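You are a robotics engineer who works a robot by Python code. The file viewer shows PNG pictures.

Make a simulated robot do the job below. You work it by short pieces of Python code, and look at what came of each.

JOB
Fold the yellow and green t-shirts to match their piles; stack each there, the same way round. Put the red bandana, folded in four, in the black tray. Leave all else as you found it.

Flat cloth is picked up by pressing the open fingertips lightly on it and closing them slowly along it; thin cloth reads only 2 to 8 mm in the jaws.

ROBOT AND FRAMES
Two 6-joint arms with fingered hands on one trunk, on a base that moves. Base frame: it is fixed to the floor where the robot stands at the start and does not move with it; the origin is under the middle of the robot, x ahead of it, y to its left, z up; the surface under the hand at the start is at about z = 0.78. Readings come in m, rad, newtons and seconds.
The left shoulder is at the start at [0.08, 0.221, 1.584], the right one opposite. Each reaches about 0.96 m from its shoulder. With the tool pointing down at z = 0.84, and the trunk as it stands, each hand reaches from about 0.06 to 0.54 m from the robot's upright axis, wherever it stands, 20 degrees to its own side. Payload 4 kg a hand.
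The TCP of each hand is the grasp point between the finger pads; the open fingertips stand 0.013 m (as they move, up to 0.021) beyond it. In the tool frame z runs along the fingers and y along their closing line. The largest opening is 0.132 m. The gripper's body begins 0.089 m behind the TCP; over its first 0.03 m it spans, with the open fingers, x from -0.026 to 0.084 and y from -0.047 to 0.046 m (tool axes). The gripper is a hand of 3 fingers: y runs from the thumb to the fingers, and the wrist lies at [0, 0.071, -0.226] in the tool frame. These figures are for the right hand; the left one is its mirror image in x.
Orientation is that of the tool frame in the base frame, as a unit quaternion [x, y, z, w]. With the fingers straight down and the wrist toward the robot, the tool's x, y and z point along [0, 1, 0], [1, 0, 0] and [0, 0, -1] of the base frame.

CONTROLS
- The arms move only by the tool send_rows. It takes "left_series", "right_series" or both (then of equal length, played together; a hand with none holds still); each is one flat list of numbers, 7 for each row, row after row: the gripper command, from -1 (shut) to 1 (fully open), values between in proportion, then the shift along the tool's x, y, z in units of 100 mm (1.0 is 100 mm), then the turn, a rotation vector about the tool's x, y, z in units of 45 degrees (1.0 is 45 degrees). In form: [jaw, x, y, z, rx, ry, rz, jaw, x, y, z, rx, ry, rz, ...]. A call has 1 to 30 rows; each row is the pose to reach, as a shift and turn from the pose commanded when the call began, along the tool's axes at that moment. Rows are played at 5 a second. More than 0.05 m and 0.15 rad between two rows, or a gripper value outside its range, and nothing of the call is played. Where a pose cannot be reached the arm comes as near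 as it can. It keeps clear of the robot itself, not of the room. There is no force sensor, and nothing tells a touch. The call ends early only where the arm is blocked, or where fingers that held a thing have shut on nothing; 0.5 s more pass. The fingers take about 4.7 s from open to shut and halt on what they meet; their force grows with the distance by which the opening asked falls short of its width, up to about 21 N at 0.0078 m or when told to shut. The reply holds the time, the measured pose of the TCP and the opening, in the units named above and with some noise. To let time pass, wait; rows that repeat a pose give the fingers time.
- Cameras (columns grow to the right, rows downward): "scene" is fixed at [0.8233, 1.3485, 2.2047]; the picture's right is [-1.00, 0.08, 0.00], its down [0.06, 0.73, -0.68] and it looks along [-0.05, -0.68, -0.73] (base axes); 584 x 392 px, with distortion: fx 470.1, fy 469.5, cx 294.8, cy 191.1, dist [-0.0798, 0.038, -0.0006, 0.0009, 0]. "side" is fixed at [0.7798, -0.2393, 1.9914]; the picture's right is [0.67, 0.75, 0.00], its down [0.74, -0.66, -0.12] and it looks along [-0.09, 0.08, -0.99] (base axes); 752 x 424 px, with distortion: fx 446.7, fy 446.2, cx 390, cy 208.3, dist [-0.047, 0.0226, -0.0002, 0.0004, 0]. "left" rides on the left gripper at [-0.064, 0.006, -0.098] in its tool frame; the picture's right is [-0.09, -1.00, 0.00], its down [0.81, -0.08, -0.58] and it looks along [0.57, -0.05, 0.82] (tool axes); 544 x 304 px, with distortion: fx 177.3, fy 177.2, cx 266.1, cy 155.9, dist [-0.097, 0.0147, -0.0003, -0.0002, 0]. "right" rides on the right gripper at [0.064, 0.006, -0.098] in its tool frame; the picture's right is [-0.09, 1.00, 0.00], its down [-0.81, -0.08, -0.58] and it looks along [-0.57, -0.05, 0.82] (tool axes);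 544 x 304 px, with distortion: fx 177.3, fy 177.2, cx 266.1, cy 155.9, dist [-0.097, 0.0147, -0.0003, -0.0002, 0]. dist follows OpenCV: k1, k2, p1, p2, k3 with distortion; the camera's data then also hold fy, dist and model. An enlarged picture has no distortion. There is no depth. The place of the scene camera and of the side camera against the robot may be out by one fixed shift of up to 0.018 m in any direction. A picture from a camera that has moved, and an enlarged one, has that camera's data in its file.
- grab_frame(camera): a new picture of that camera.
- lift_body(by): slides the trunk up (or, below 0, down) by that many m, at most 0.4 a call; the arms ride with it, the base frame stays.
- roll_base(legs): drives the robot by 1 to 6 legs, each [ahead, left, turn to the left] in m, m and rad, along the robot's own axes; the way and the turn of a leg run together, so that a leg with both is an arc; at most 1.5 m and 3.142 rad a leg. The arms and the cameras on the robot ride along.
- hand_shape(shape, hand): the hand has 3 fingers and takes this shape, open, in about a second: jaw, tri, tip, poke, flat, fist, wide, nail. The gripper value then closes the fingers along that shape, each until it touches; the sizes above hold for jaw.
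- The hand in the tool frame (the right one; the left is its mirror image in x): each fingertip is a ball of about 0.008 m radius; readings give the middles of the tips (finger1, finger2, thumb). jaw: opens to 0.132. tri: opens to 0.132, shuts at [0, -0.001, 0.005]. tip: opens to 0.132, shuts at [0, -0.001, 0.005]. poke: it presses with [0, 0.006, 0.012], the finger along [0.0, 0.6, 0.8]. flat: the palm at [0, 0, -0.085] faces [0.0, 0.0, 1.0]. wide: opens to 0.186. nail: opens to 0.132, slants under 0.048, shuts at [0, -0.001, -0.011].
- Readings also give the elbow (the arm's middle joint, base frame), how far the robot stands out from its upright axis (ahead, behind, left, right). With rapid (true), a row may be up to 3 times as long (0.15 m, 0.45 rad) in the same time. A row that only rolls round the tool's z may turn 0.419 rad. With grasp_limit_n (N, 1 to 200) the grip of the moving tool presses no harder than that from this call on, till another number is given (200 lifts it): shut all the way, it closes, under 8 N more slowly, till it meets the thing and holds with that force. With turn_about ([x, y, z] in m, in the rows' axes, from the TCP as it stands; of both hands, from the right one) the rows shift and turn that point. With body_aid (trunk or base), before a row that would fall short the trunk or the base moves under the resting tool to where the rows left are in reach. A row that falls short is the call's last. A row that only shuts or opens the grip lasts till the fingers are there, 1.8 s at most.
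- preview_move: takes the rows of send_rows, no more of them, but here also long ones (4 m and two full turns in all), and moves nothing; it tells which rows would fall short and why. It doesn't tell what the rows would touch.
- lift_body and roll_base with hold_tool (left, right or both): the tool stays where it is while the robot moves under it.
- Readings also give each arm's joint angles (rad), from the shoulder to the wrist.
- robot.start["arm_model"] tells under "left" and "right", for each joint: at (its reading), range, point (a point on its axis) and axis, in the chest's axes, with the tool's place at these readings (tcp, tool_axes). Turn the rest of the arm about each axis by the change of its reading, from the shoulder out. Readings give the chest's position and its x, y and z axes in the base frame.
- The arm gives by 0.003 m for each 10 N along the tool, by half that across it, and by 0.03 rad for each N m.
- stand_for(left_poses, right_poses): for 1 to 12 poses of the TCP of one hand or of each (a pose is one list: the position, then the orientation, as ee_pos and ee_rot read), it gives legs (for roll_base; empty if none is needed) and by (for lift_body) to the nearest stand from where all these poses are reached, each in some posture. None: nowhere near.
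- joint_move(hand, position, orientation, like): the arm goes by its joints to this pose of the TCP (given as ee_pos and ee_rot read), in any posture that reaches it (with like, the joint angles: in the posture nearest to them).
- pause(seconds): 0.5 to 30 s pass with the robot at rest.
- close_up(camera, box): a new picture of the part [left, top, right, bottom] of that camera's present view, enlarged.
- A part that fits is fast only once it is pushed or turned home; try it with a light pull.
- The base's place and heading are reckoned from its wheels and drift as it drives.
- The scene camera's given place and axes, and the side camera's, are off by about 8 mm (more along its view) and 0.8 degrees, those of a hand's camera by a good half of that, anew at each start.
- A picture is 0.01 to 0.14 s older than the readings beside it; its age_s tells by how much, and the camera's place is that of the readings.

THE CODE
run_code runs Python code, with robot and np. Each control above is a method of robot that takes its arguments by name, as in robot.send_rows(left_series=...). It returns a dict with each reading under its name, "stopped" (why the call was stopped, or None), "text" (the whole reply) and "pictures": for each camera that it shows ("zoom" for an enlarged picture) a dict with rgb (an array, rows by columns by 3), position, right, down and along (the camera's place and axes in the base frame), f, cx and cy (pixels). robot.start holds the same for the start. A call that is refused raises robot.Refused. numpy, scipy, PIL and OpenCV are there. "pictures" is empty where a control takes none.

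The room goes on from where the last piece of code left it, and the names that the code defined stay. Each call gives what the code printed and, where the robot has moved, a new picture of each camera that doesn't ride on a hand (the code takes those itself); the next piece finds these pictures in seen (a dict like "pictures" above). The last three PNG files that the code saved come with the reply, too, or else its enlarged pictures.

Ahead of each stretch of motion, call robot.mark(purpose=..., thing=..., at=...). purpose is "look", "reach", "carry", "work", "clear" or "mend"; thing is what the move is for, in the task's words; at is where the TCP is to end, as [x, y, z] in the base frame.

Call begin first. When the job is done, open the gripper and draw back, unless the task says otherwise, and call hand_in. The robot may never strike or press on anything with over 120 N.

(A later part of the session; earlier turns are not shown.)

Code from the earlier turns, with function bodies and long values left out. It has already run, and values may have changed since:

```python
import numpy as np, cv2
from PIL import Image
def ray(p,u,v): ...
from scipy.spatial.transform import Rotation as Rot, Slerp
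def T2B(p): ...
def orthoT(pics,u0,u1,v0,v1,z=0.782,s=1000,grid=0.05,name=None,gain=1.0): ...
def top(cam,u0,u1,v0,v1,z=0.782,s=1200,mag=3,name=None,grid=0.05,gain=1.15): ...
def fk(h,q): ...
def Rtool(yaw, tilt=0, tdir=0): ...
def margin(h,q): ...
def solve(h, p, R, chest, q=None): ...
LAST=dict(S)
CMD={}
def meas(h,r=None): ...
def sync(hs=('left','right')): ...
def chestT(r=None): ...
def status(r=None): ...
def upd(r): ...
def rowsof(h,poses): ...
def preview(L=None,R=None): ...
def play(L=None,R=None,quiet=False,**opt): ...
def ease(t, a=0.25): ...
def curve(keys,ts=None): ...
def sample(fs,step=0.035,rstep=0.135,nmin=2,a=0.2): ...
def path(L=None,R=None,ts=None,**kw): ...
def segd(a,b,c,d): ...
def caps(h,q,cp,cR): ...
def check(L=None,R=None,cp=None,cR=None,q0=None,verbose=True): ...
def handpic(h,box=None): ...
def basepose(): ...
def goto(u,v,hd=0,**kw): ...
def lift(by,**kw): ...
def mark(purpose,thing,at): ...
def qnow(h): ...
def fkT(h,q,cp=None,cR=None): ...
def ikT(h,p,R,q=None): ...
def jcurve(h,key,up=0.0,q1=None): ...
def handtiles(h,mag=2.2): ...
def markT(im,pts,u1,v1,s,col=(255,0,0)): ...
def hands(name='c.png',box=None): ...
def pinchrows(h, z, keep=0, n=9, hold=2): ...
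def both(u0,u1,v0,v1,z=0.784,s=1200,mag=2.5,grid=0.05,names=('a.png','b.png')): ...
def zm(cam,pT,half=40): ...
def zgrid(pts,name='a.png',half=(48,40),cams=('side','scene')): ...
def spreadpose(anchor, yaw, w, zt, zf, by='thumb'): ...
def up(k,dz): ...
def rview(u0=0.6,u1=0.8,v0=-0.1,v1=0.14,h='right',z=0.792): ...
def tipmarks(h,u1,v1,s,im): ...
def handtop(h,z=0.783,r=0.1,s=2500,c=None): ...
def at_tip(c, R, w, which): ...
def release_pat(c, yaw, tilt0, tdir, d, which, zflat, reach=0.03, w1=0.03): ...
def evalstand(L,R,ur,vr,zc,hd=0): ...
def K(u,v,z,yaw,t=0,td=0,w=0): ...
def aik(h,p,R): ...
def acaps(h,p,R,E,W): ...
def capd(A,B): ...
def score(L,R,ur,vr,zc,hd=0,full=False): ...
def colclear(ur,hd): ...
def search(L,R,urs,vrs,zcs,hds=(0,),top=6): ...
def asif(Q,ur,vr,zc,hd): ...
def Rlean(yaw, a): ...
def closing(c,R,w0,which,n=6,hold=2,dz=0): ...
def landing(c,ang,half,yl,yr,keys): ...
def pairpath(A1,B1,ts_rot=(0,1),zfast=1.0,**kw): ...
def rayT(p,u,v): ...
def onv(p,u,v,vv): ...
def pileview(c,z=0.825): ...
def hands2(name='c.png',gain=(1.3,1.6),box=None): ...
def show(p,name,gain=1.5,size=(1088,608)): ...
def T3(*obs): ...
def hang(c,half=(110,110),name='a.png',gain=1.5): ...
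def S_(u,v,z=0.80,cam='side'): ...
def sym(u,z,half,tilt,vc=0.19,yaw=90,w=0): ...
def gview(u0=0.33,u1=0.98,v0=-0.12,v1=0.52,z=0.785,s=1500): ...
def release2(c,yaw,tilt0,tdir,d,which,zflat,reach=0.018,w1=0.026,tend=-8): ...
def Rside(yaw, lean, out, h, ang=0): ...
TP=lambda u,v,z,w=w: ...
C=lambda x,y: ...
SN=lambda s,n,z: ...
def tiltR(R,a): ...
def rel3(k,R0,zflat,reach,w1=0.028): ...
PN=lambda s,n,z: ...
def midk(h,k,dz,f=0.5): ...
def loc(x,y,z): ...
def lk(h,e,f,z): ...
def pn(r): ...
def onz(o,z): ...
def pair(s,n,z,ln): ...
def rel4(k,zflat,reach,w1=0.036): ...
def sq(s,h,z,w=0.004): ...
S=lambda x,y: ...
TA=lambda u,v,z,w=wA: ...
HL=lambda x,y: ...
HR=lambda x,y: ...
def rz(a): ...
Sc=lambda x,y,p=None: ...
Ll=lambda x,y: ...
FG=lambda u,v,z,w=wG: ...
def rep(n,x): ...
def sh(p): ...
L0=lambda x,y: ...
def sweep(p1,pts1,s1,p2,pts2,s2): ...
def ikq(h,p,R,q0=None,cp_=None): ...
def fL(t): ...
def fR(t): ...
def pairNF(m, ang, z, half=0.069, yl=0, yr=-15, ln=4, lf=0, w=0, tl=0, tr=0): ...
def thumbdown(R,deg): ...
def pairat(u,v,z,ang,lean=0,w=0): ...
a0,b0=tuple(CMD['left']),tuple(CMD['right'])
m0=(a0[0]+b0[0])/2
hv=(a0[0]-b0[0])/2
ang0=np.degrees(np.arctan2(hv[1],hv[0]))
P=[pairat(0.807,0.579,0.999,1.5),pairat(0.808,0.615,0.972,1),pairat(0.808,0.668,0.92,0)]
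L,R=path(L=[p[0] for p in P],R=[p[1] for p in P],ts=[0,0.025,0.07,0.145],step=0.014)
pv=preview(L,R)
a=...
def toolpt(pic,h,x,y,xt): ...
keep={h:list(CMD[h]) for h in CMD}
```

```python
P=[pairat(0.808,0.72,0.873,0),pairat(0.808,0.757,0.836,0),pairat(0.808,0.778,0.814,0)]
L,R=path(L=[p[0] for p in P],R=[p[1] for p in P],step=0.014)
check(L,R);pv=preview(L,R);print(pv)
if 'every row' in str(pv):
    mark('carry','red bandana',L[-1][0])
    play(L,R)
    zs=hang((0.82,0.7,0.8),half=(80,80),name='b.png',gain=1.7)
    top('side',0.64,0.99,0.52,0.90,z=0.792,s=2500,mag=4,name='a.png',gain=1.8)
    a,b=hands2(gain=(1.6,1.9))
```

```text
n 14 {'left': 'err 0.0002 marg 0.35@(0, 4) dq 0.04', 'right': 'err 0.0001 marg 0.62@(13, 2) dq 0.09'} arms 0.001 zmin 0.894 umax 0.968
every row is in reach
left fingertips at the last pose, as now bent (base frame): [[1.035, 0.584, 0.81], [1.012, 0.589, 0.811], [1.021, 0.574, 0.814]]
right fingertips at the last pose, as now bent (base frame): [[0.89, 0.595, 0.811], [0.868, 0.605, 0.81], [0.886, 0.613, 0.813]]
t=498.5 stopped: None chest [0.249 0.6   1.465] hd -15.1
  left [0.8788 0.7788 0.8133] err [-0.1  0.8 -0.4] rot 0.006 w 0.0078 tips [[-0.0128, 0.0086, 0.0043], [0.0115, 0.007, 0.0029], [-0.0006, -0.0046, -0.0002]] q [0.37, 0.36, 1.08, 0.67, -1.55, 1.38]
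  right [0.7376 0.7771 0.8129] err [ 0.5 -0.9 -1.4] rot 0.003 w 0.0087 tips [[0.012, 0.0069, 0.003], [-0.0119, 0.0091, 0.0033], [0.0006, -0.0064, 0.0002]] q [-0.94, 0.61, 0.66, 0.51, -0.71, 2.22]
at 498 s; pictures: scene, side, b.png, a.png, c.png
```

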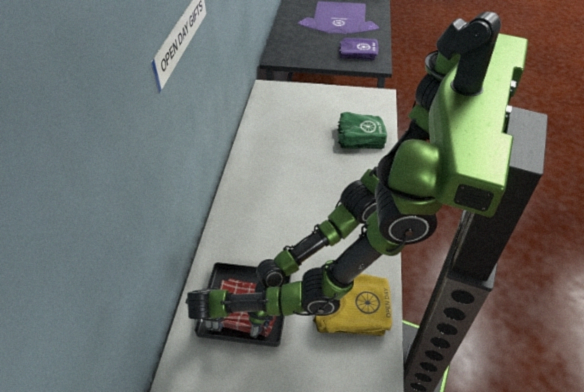

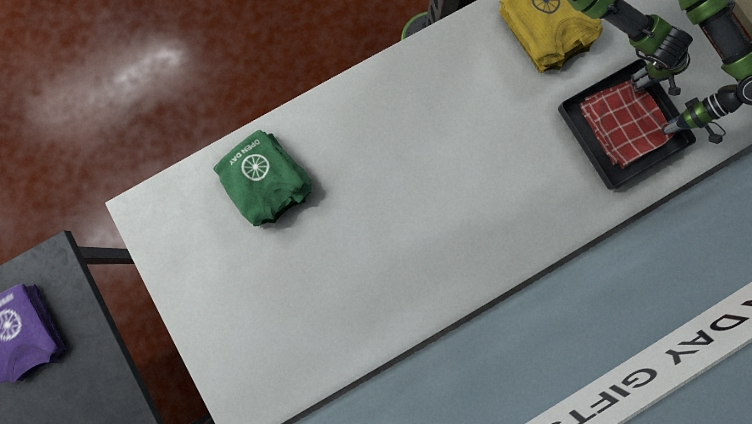

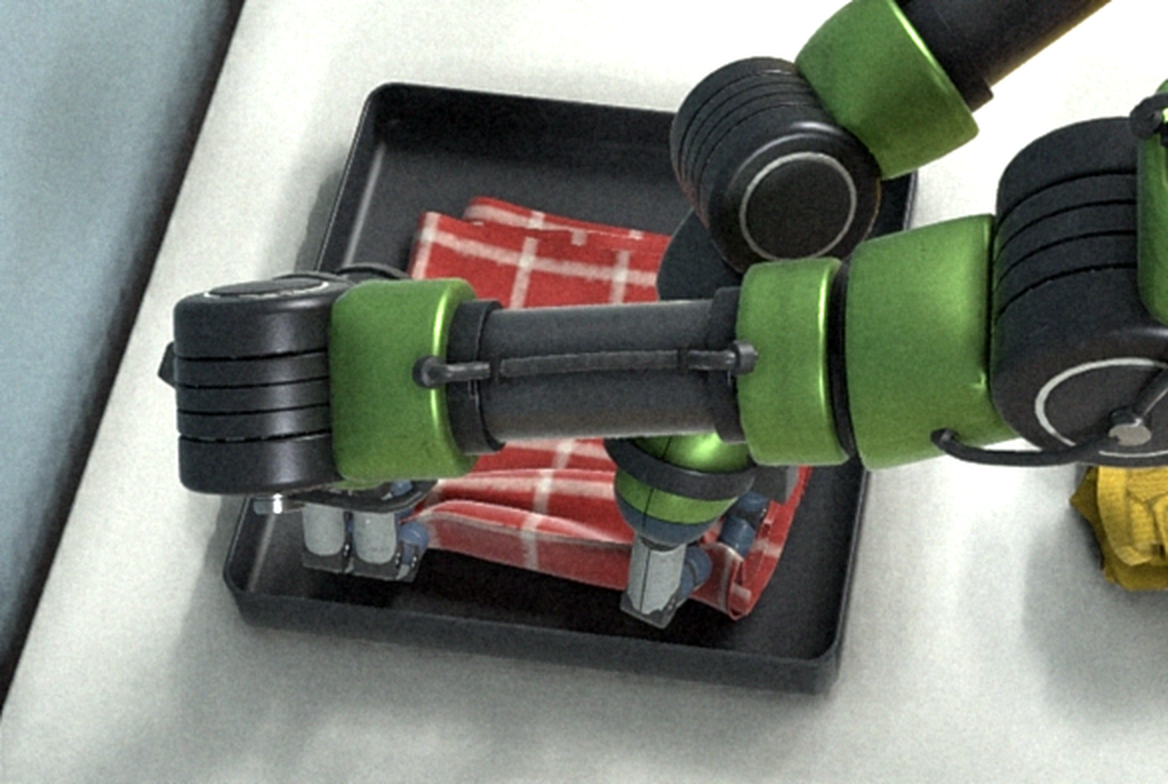

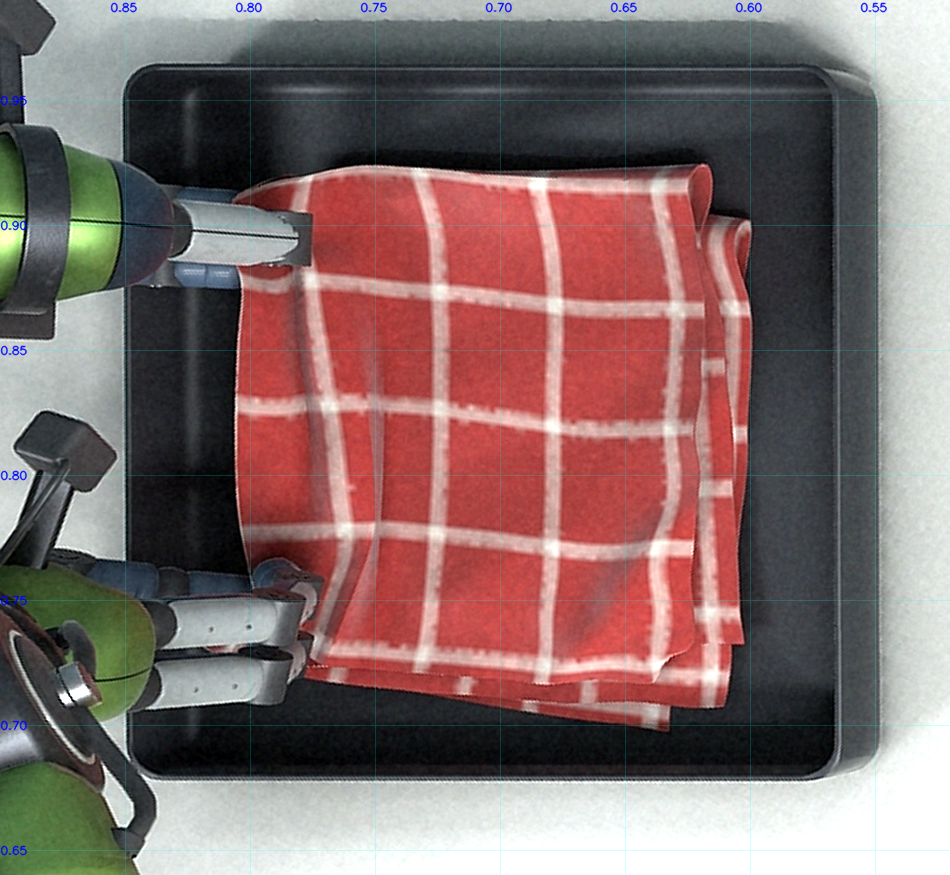

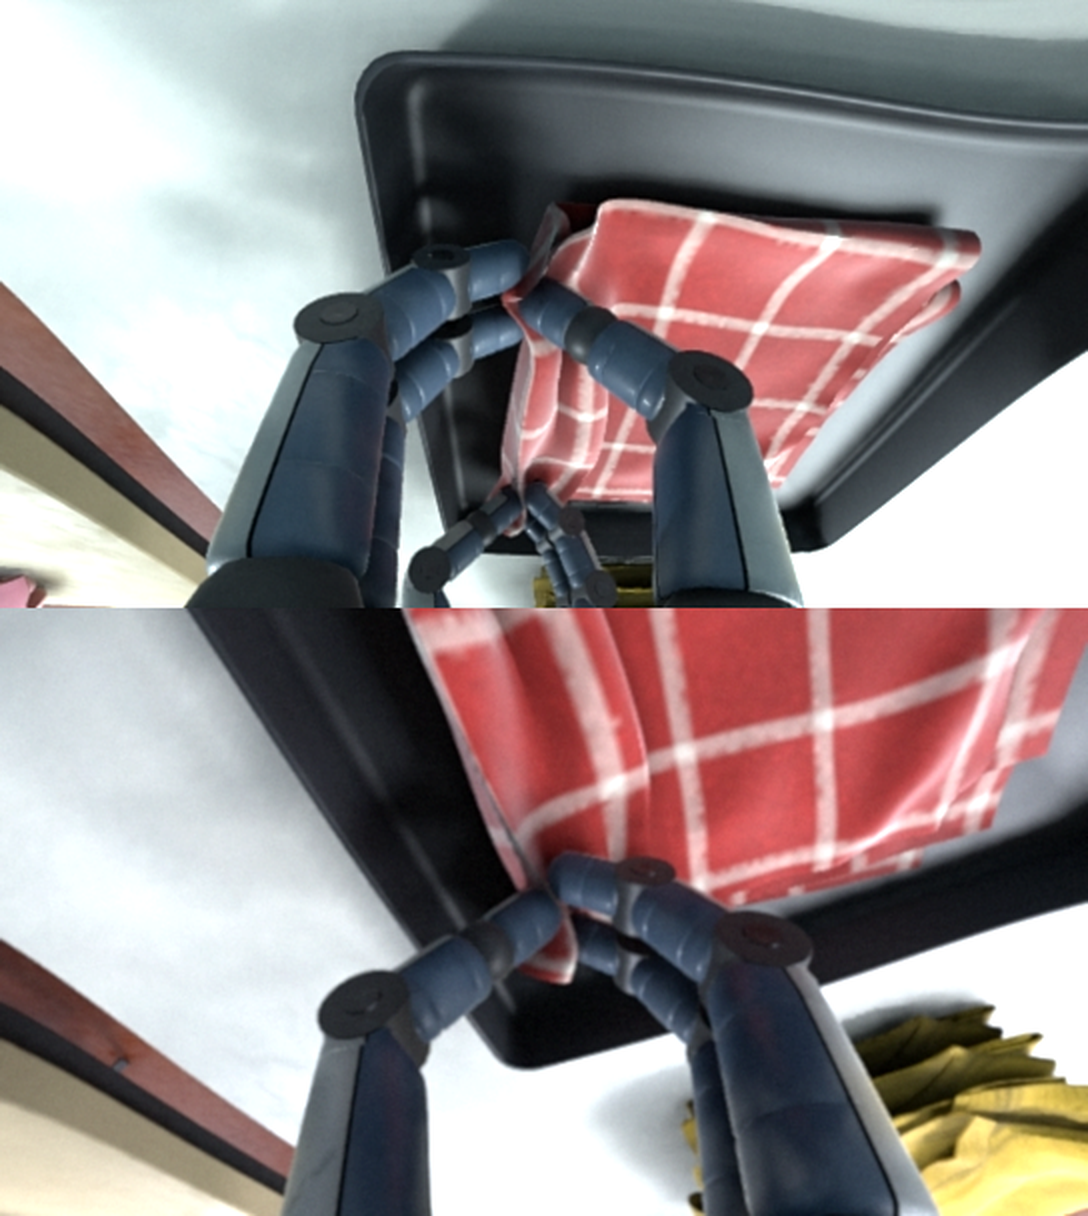

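```python
P=[pairat(0.808,0.778,0.812,0,w=0.008),pairat(0.808,0.777,0.81,0,w=0.016),pairat(0.808,0.776,0.81,0,w=0.025),pairat(0.808,0.776,0.81,0,w=0.032),pairat(0.808,0.776,0.812,0,w=0.034),
   pairat(0.808,0.779,0.819,0,w=0.036),pairat(0.808,0.782,0.831,0,w=0.036),pairat(0.808,0.783,0.848,0,w=0.036)]
L=[p[0] for p in P];R=[p[1] for p in P]
for dz_,s in ((0.018,0.004),(0.033,0.012),(0.042,0.02)):
    L.append((P[-1][0][0]+[0,0,dz_],P[-1][0][1],0.036));R.append((P[-1][1][0]+[-s*0.5,-s*1.5,dz_],P[-1][1][1],0.036))
check(L,R);pv=preview(L,R);print(pv)
if 'every row' in str(pv):
    mark('clear','red bandana',L[-1][0])
    play(L,R)
    zs=hang((0.82,0.7,0.8),half=(80,80),name='b.png',gain=1.7)
    top('side',0.64,0.99,0.52,0.90,z=0.792,s=2500,mag=4,name='a.png',gain=1.8)
    a,b=hands2(gain=(1.6,1.9))
```

```text
n 11 {'left': 'err 0.0001 marg 0.27@(10, 4) dq 0.06', 'right': 'err 0.0002 marg 0.60@(1, 2) dq 0.12'} arms -0.007 zmin 0.890 umax 0.967
every row is in reach
left fingertips at the last pose, as now bent (base frame): [[1.036, 0.589, 0.886], [1.013, 0.593, 0.887], [1.021, 0.579, 0.89]]
right fingertips at the last pose, as now bent (base frame): [[0.875, 0.573, 0.887], [0.853, 0.583, 0.885], [0.871, 0.591, 0.889]]
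t=501.5 stopped: None chest [0.249 0.599 1.465] hd -15.1
  left [0.8789 0.7834 0.8901] err [0.  0.4 0.4] rot 0.006 w 0.035 tips [[-0.0123, 0.0255, 0.0046], [0.0124, 0.0261, 0.0048], [-0.0002, -0.0276, 0.0039]] q [0.38, 0.33, 1.34, 0.68, -1.74, 1.52]
  right [0.727  0.7528 0.8897] err [-0.1 -0.2 -0.6] rot 0.004 w 0.0348 tips [[0.0123, 0.0261, 0.0052], [-0.0124, 0.0256, 0.0055], [-0.0004, -0.0271, 0.0043]] q [-0.92, 0.44, 1.17, 0.39, -1.03, 2.39]
at 501 s; pictures: scene, side, b.png, a.png, c.png
```

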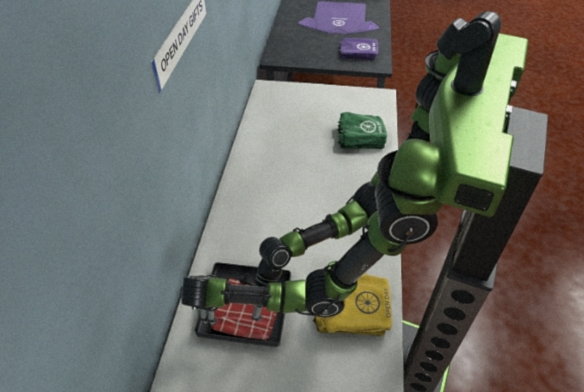

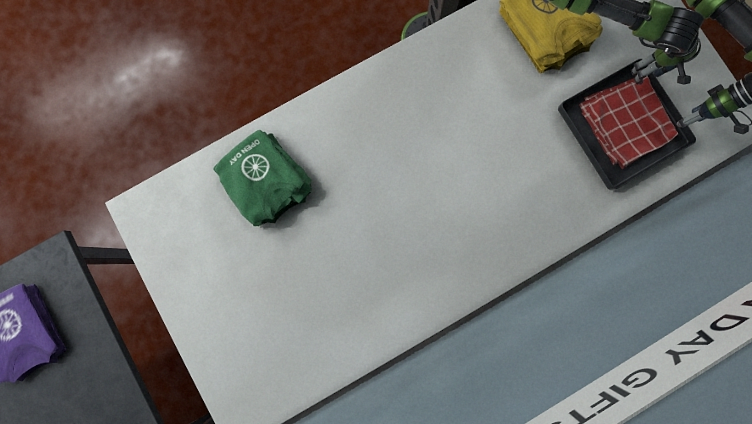

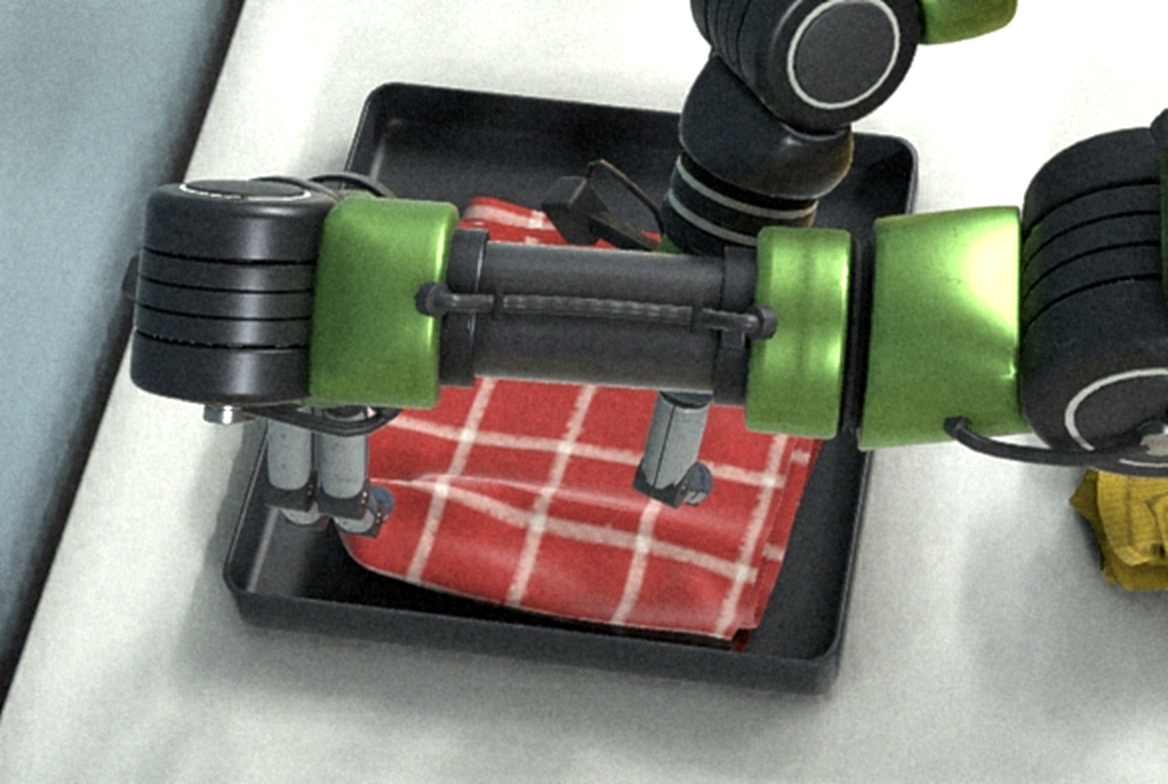

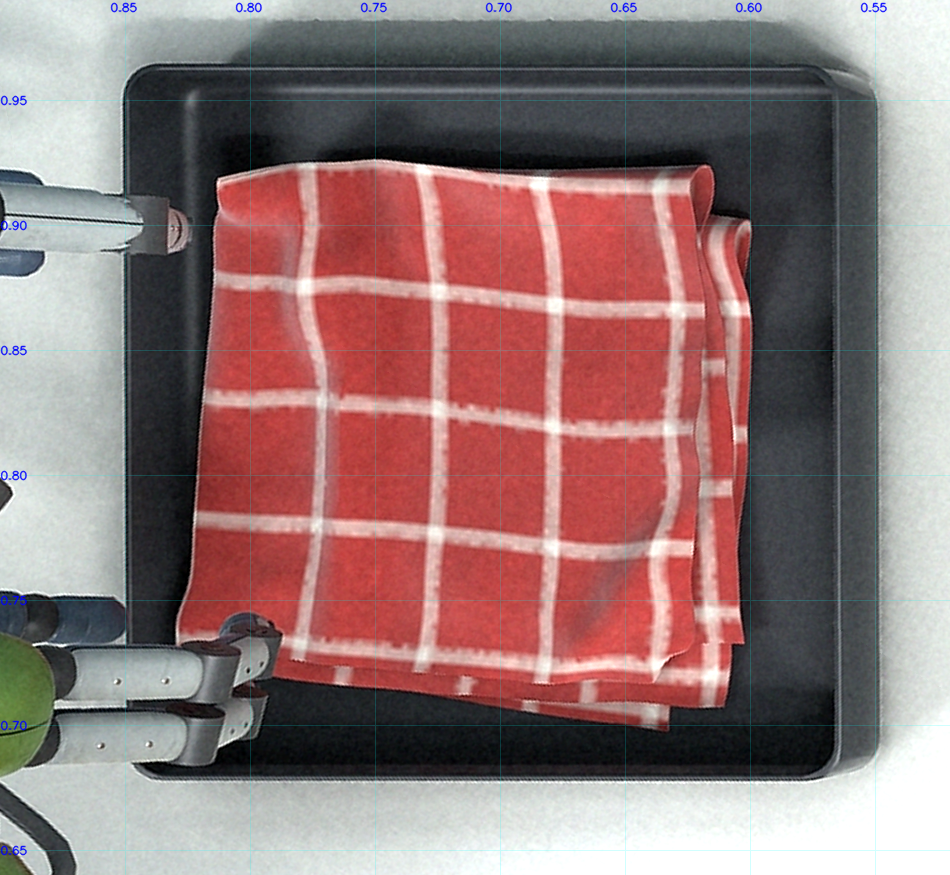

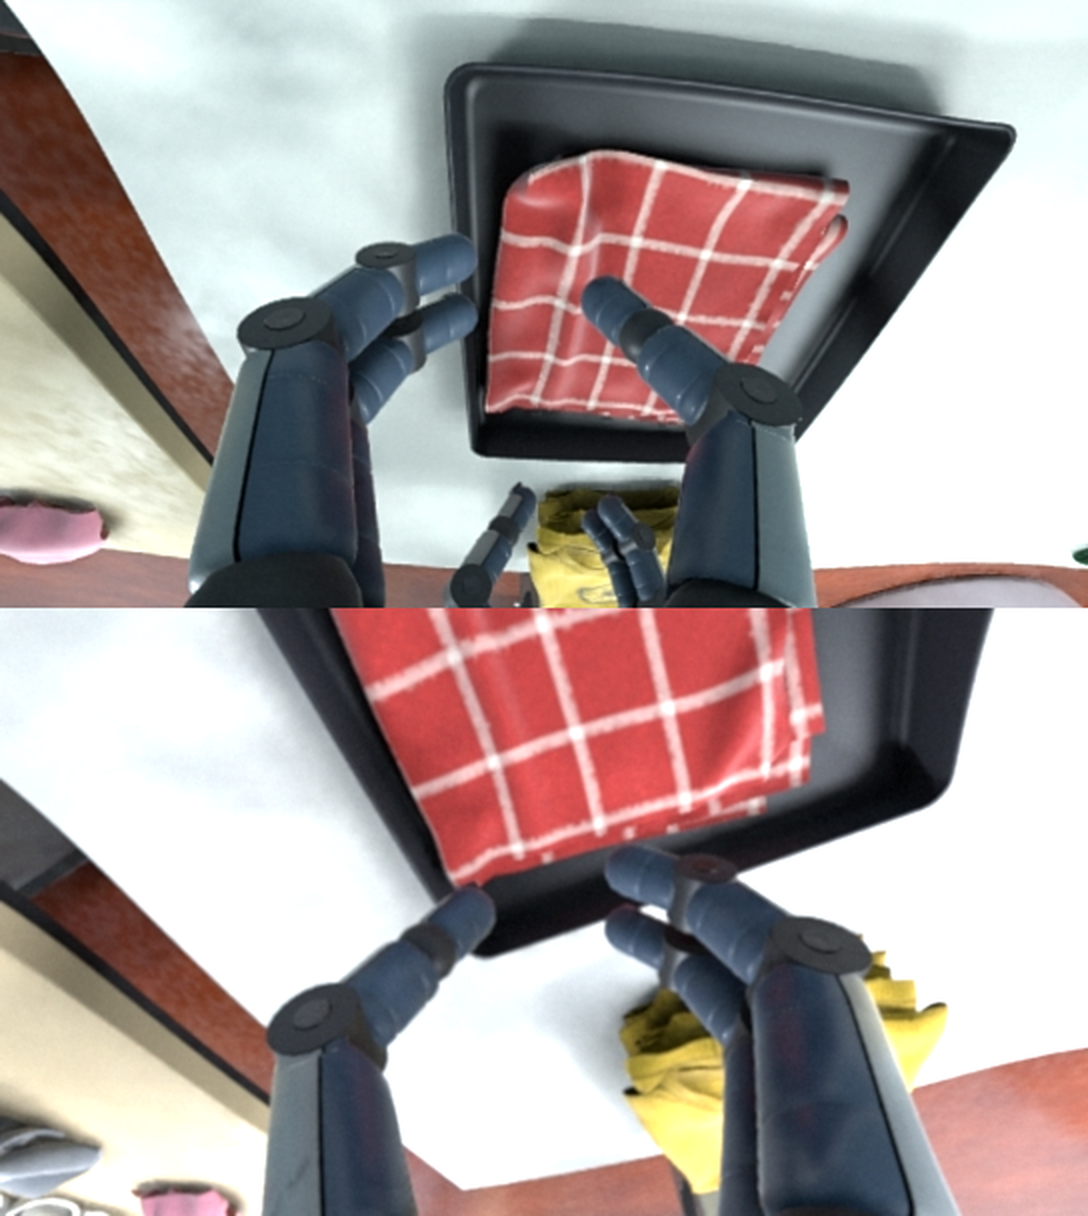

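```python
zd=zm('side',(0.82,0.71,0.8),70);show(zd,'a.png',1.8,(1128,636))
pl=handpic('left',[230,50,450,230]);show(pl,'b.png',1.6,(1100,900));print(pl['rgb'].shape,zd['rgb'].shape)
top('side',0.30,0.64,0.48,0.83,z=0.835,s=2500,mag=4,name='c.png',gain=1.4)
```

```text
(307, 544, 3) (421, 752, 3)
at 501 s; pictures: a.png, b.png, c.png
```

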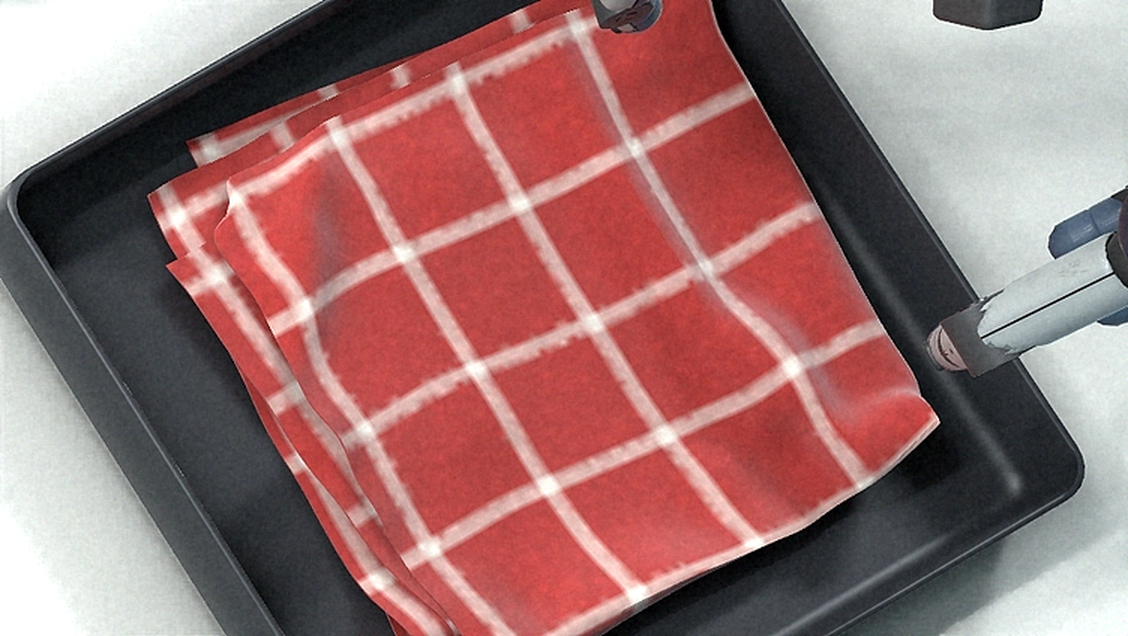

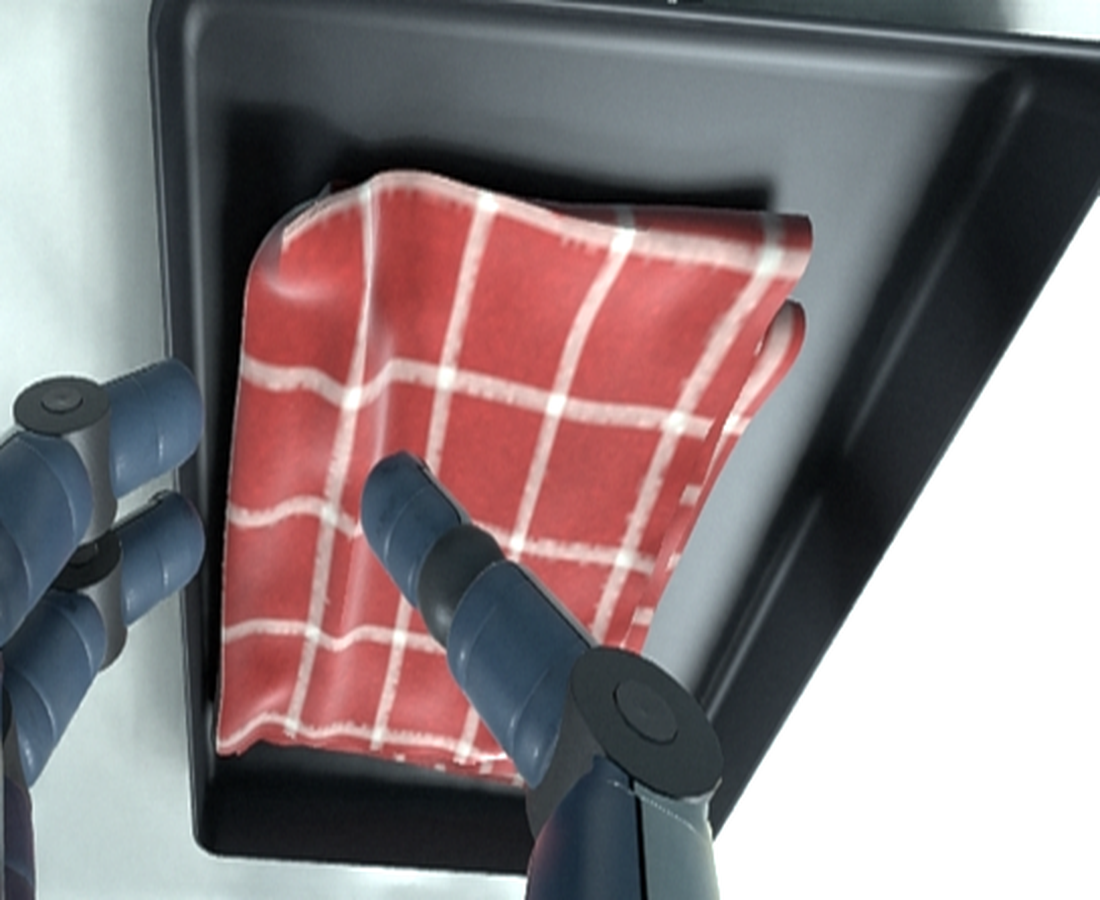

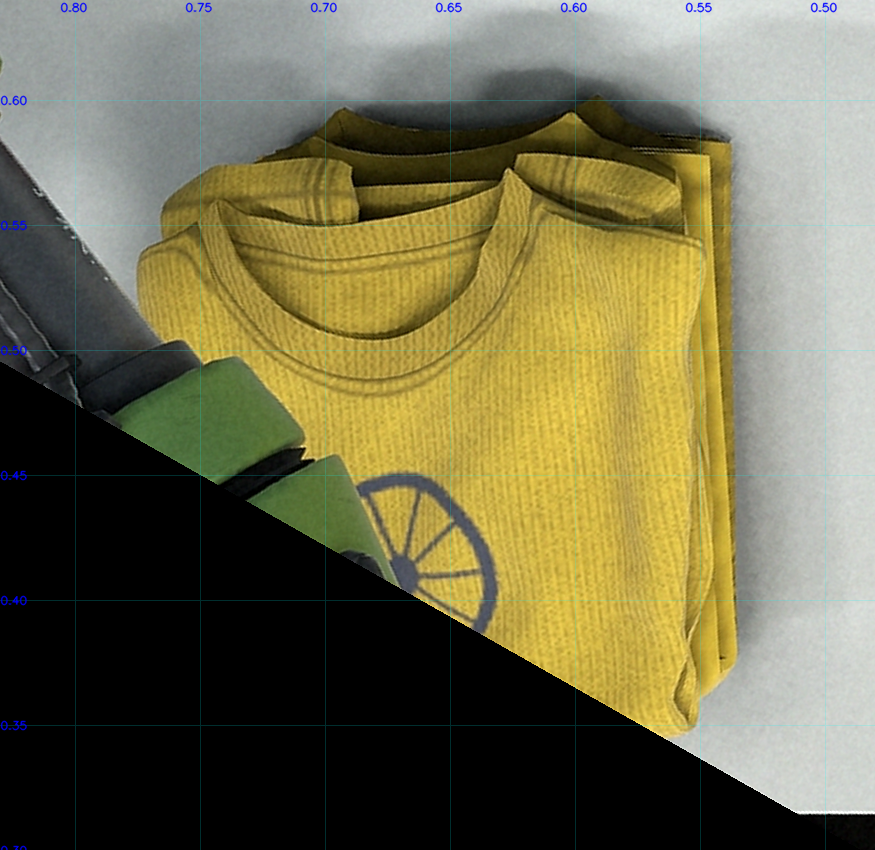

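```python
sx,sy=752/1128,421/636;lx,ly=544/1100,307/900
def fixside(p):
    q=dict(p);q['position']=np.array(p['position'])+(T2B(np.array([-0.012,-0.009,0.]))-T2B(np.zeros(3)));return q
zq=fixside(zd)
for nm,s_,l_ in [('r1c2',(427,548),(678,425)),('r2c2',(547,485),(555,403)),('r3c2',(665,436),(445,377)),('r4c2',(795,368),(350,397)),('r2c1',(637,595),(625,238)),('r3c1',(755,543),(487,203)),('r4c1',(865,483),(368,190)),
                 ('r1c3',(364,430),(622,558)),('r2c3',(475,368),(516,545)),('r4c3',(707,270),(330,513)),('r4c4',(633,148),(315,632)),('r3c4',(520,203),(399,636)),('corner',(938,424),(285,238))]:
    print(nm,T3((zq,s_[0]*sx,s_[1]*sy),(pl,l_[0]*lx,l_[1]*ly)))
```

```text
r1c2 (array([0.8537, 0.6209, 0.7896]), [0.0004, 0.0004])
r2c2 (array([0.856 , 0.6718, 0.7879]), [0.0004, 0.0004])
r3c2 (array([0.8616, 0.7181, 0.789 ]), [0.001, 0.001])
r4c2 (array([0.8629, 0.7577, 0.8104]), [0.0011, 0.0011])
r2c1 (array([0.9041, 0.6699, 0.8004]), [0.0005, 0.0005])
r3c1 (array([0.9089, 0.7175, 0.7994]), [0.0011, 0.0011])
r4c1 (array([0.9101, 0.7582, 0.8069]), [0.0007, 0.0007])
r1c3 (array([0.8067, 0.6243, 0.79  ]), [0.0002, 0.0002])
r2c3 (array([0.8072, 0.6727, 0.7883]), [0.0006, 0.0006])
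r4c3 (array([0.8185, 0.7596, 0.7967]), [0.0007, 0.0007])
r4c4 (array([0.7683, 0.762 , 0.7948]), [0.0001, 0.0001])
r3c4 (array([0.7648, 0.7193, 0.7891]), [0.0001, 0.0001])
corner (array([0.903 , 0.783 , 0.8209]), [0.0019, 0.0019])
at 501 s; pictures: none, as the robot has not moved
```

```python
RLc=CMD['left'][1].copy()
ub,vb,hb=basepose();cpos=chestT()[0];print(basepose(),cpos)
def loc(x,y,z,R,w=0,hd=-15.1):
    Z=rz(hd);return (np.r_[cpos[:2],0]+Z@np.array([x,y,z]),Z@R,w)
kRloc=loc(0.43,-0.17,0.93,Rside(-150,0,10,'right'),0.0)
kl=[(np.array([0.881,0.752,0.845]),RLc,0.012),(np.array([0.884,0.746,0.812]),RLc,0.0),(np.array([0.888,0.756,0.806]),RLc,0.0),(np.array([0.893,0.774,0.804]),RLc,0.0)]
fl=curve([tuple(CMD['left'])]+kl,[0,0.3,0.6,0.78,1.0]);fr=jcurve('right',kRloc,up=0.02)
L,R=sample([fl,fr],step=0.04,rstep=0.14)
e=L[-1];L+=[up(e,-0.003),up(e,-0.003),up(e,0.008),up(e,0.028),up(e,0.05),up(e,0.062)];R+=[R[-1]]*6
check(L,R);pv=preview(L,R);print(pv);print(np.array([x[0] for x in R]).round(3)[::3])
```

```text
(np.float64(0.2408833636798472), np.float64(0.5963133447293314), np.float64(-0.2635604897606804)) [0.24898971 0.59905874 1.4649    ]
n 23 {'left': 'err 0.0002 marg 0.28@(0, 4) dq 0.09', 'right': 'err 0.0001 marg 0.42@(16, 5) dq 0.08'} arms 0.008 zmin 0.881 umax 0.982
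every row is in reach
left fingertips at the last pose, as now bent (base frame): [[1.052, 0.595, 0.861], [1.029, 0.6, 0.862], [1.028, 0.546, 0.861]]
right fingertips at the last pose, as now bent (base frame): [[0.648, 0.175, 0.921], [0.647, 0.199, 0.924], [0.7, 0.189, 0.928]]
[[0.729 0.747 0.891]
 [0.748 0.661 0.896]
 [0.746 0.546 0.905]
 [0.716 0.446 0.914]
 [0.666 0.367 0.922]
 [0.623 0.325 0.929]
 [0.62  0.323 0.93 ]
 [0.62  0.323 0.93 ]]
at 501 s; pictures: scene, side
```

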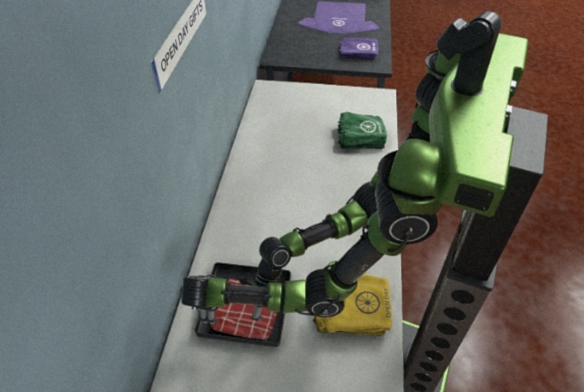

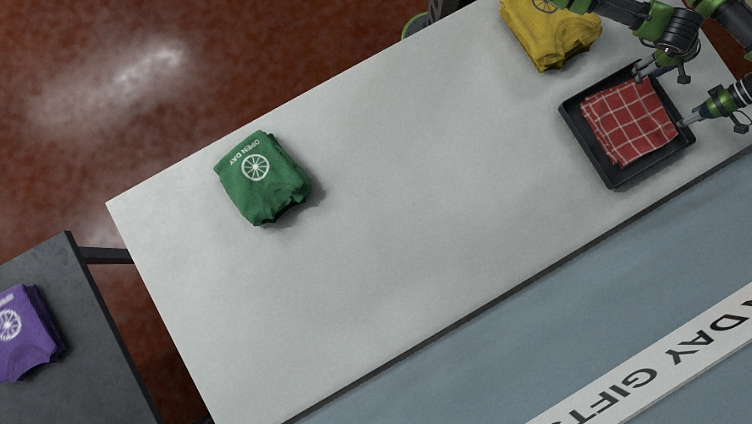

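```python
mark('work','red bandana',e[0])
play(L,R)
top('side',0.64,0.99,0.52,0.90,z=0.79,s=2500,mag=4,name='a.png',gain=1.8)
zs=hang((0.82,0.7,0.8),half=(80,80),name='b.png',gain=1.7)
pl=handpic('left');show(pl,'c.png',1.6)
```

```text
t=507.4 stopped: None chest [0.248 0.598 1.465] hd -15.1
  left [0.8931 0.7743 0.8664] err [0.1 0.3 0.4] rot 0.004 w 0.0 tips [[-0.0122, 0.0037, 0.0048], [0.0121, 0.004, 0.0053], [0.0001, -0.0033, 0.0034]] q [0.36, 0.38, 1.2, 0.67, -1.66, 1.48]
  right [0.6194 0.3233 0.9298] err [-0.4  0.4 -0.2] rot 0.006 w 0.0 tips [[0.0122, 0.004, 0.0054], [-0.0124, 0.0042, 0.0041], [0.0003, -0.0036, 0.003]] q [0.07, -0.23, 2.08, 0.54, -1.25, 2.59]
at 507 s; pictures: scene, side, a.png, b.png, c.png
```

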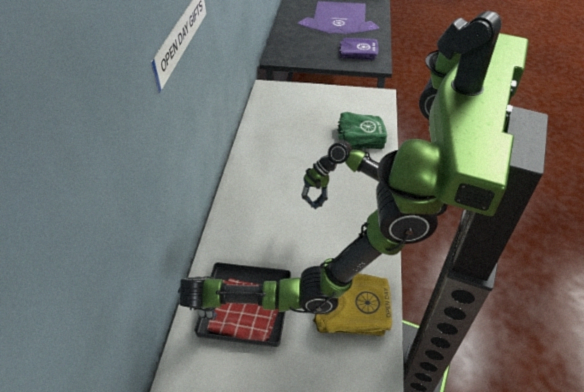

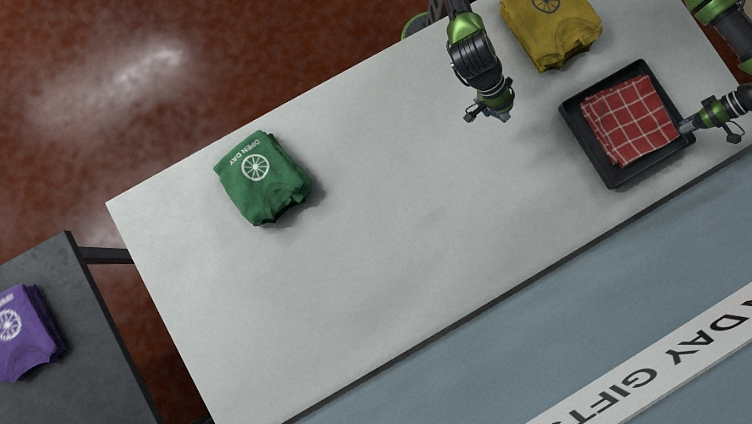

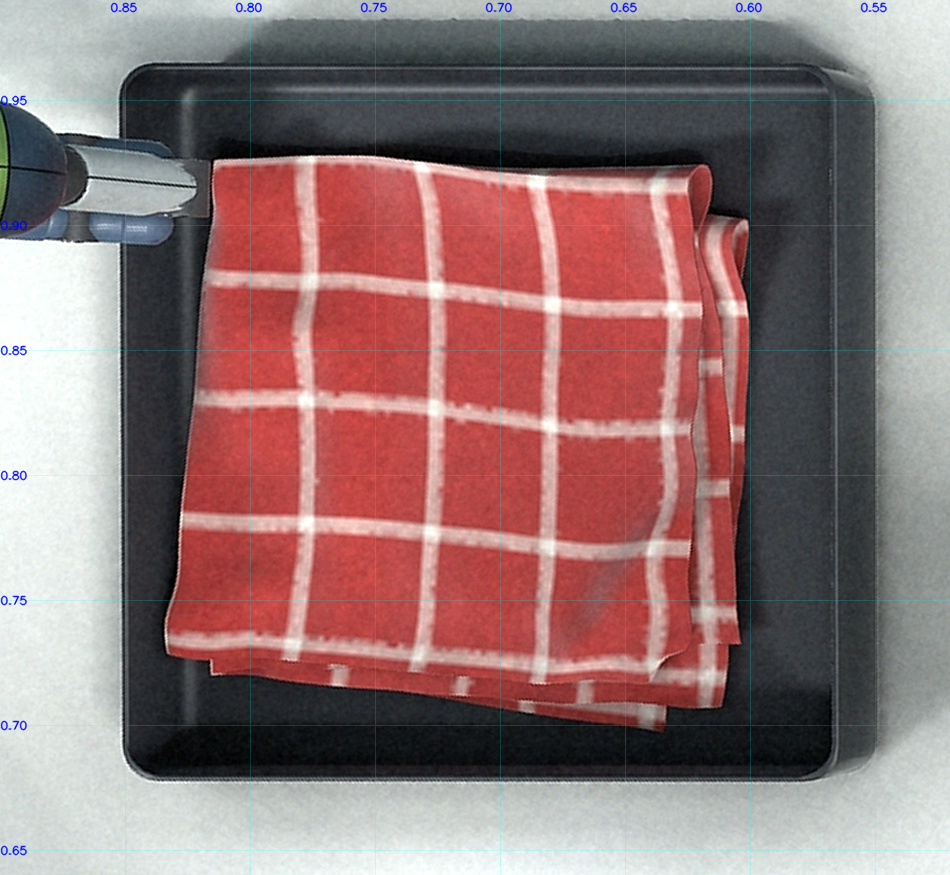

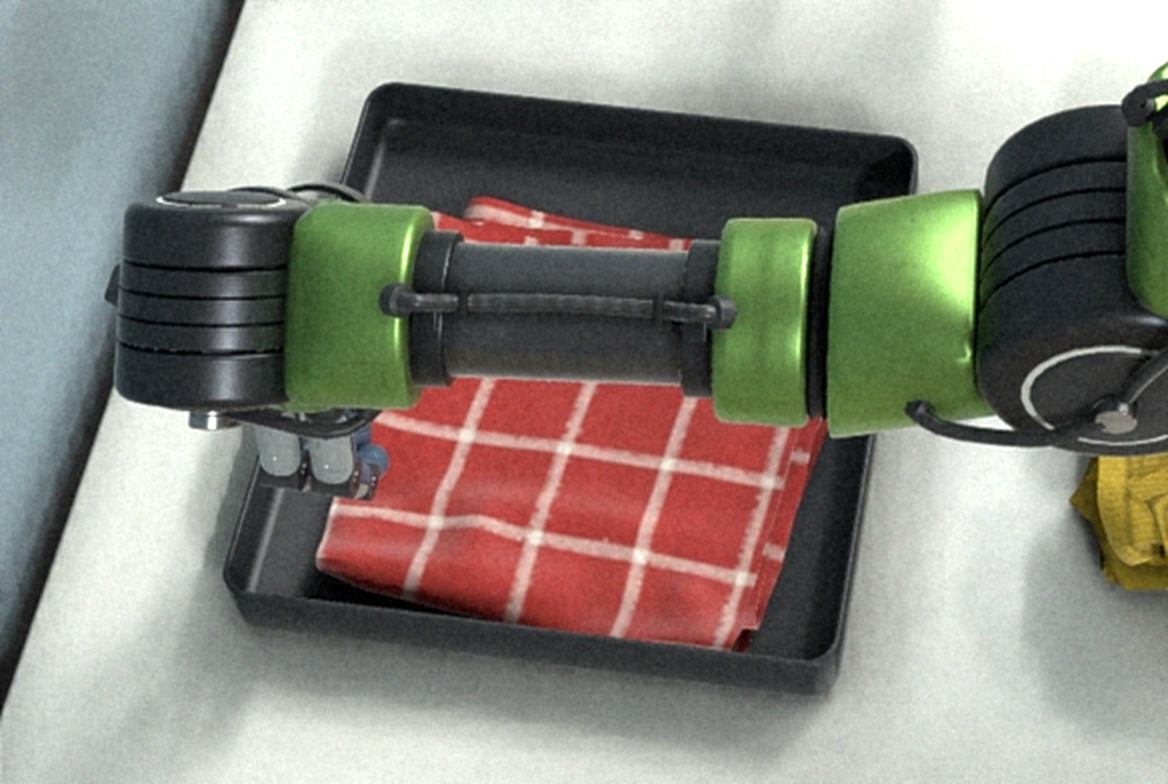

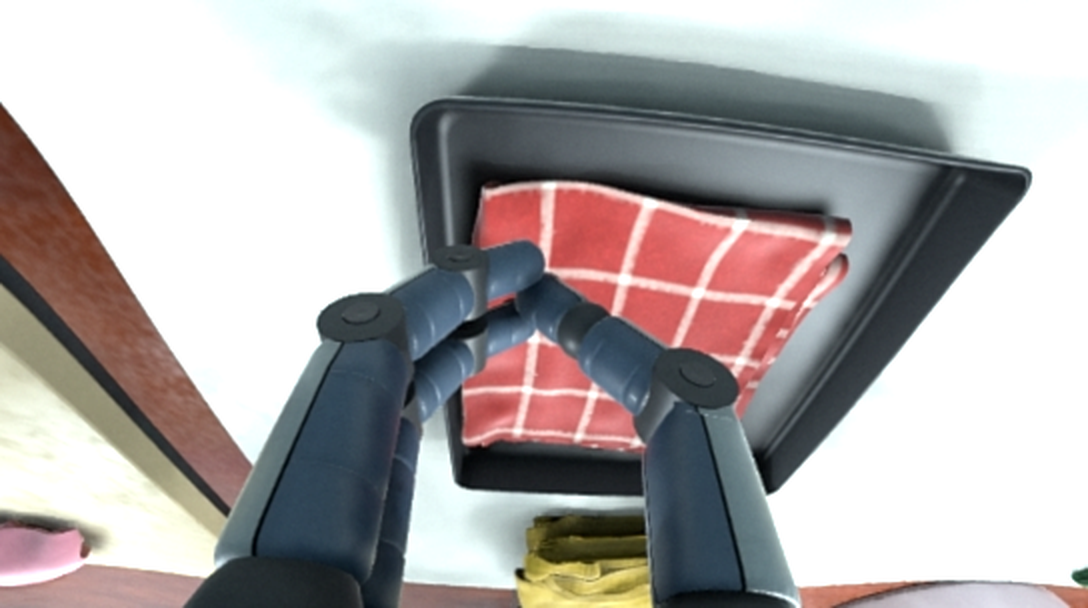

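```python
kLloc=loc(0.43,0.17,0.93,Rside(150,0,10,'left'),0.0)
L,_=sample([jcurve('left',kLloc,up=0.015),None],step=0.04,rstep=0.14)
check(L,[tuple(CMD['right'])]*len(L));pv=preview(L,None);print(pv)
if 'every row' in str(pv):
    mark('clear','red bandana',L[-1][0])
    play(L,None)
    mark('reach','yellow t-shirt',(0.505,0.85,0.93))
    goto(0.09,0.62,4.5)
    for h in ('left','right'): CMD[h][2]=0.0
    top('scene',0.30,0.64,0.48,0.83,z=0.835,s=2500,mag=5,name='a.png',gain=1.3)
    top('side',0.30,0.64,0.48,0.83,z=0.835,s=2500,mag=4,name='b.png',gain=1.3)
    a,b=hands2(gain=(1.1,1.3))
```

```text
n 8 {'left': 'err 0.0000 marg 0.37@(0, 4) dq 0.18', 'right': 'err 0.0001 marg 0.42@(0, 5) dq 0.00'} arms 0.277 zmin 0.947 umax 0.975
every row is in reach
left fingertips at the last pose, as now bent (base frame): [[0.836, 0.499, 0.922], [0.816, 0.486, 0.926], [0.83, 0.486, 0.927]]
t=509.7 stopped: None chest [0.247 0.598 1.465] hd -15.1
  left [0.7087 0.6508 0.9299] err [ 0.3 -0.4 -0.1] rot 0.004 w 0.0 tips [[-0.0122, 0.0037, 0.0048], [0.0121, 0.004, 0.0053], [0.0001, -0.0033, 0.0034]] q [0.09, -0.23, 2.07, 0.55, -1.25, 2.58]
  right [0.6197 0.3227 0.9292] err [-0.2 -0.2 -0.8] rot 0.005 w 0.0 tips [[0.0122, 0.004, 0.0054], [-0.0124, 0.0042, 0.0041], [0.0003, -0.0036, 0.003]] q [0.07, -0.23, 2.07, 0.54, -1.25, 2.59]
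base [0.0929 0.6198 0.0744]
t=511.4 stopped: None chest [0.1   0.622 1.465] hd 4.3
  left [0.5157 0.8257 0.9287] err [0. 0. 0.] rot 0.000 w 0.0 tips [[-0.0122, 0.0037, 0.0048], [0.0121, 0.004, 0.0053], [0.0001, -0.0033, 0.0034]] q [0.09, -0.23, 2.07, 0.55, -1.25, 2.58]
  right [0.5409 0.4865 0.9278] err [0. 0. 0.] rot 0.000 w 0.0 tips [[0.0122, 0.004, 0.0054], [-0.0124, 0.0042, 0.0041], [0.0003, -0.0036, 0.003]] q [0.07, -0.23, 2.07, 0.54, -1.25, 2.59]
at 511 s; pictures: scene, side, a.png, b.png, c.png
```

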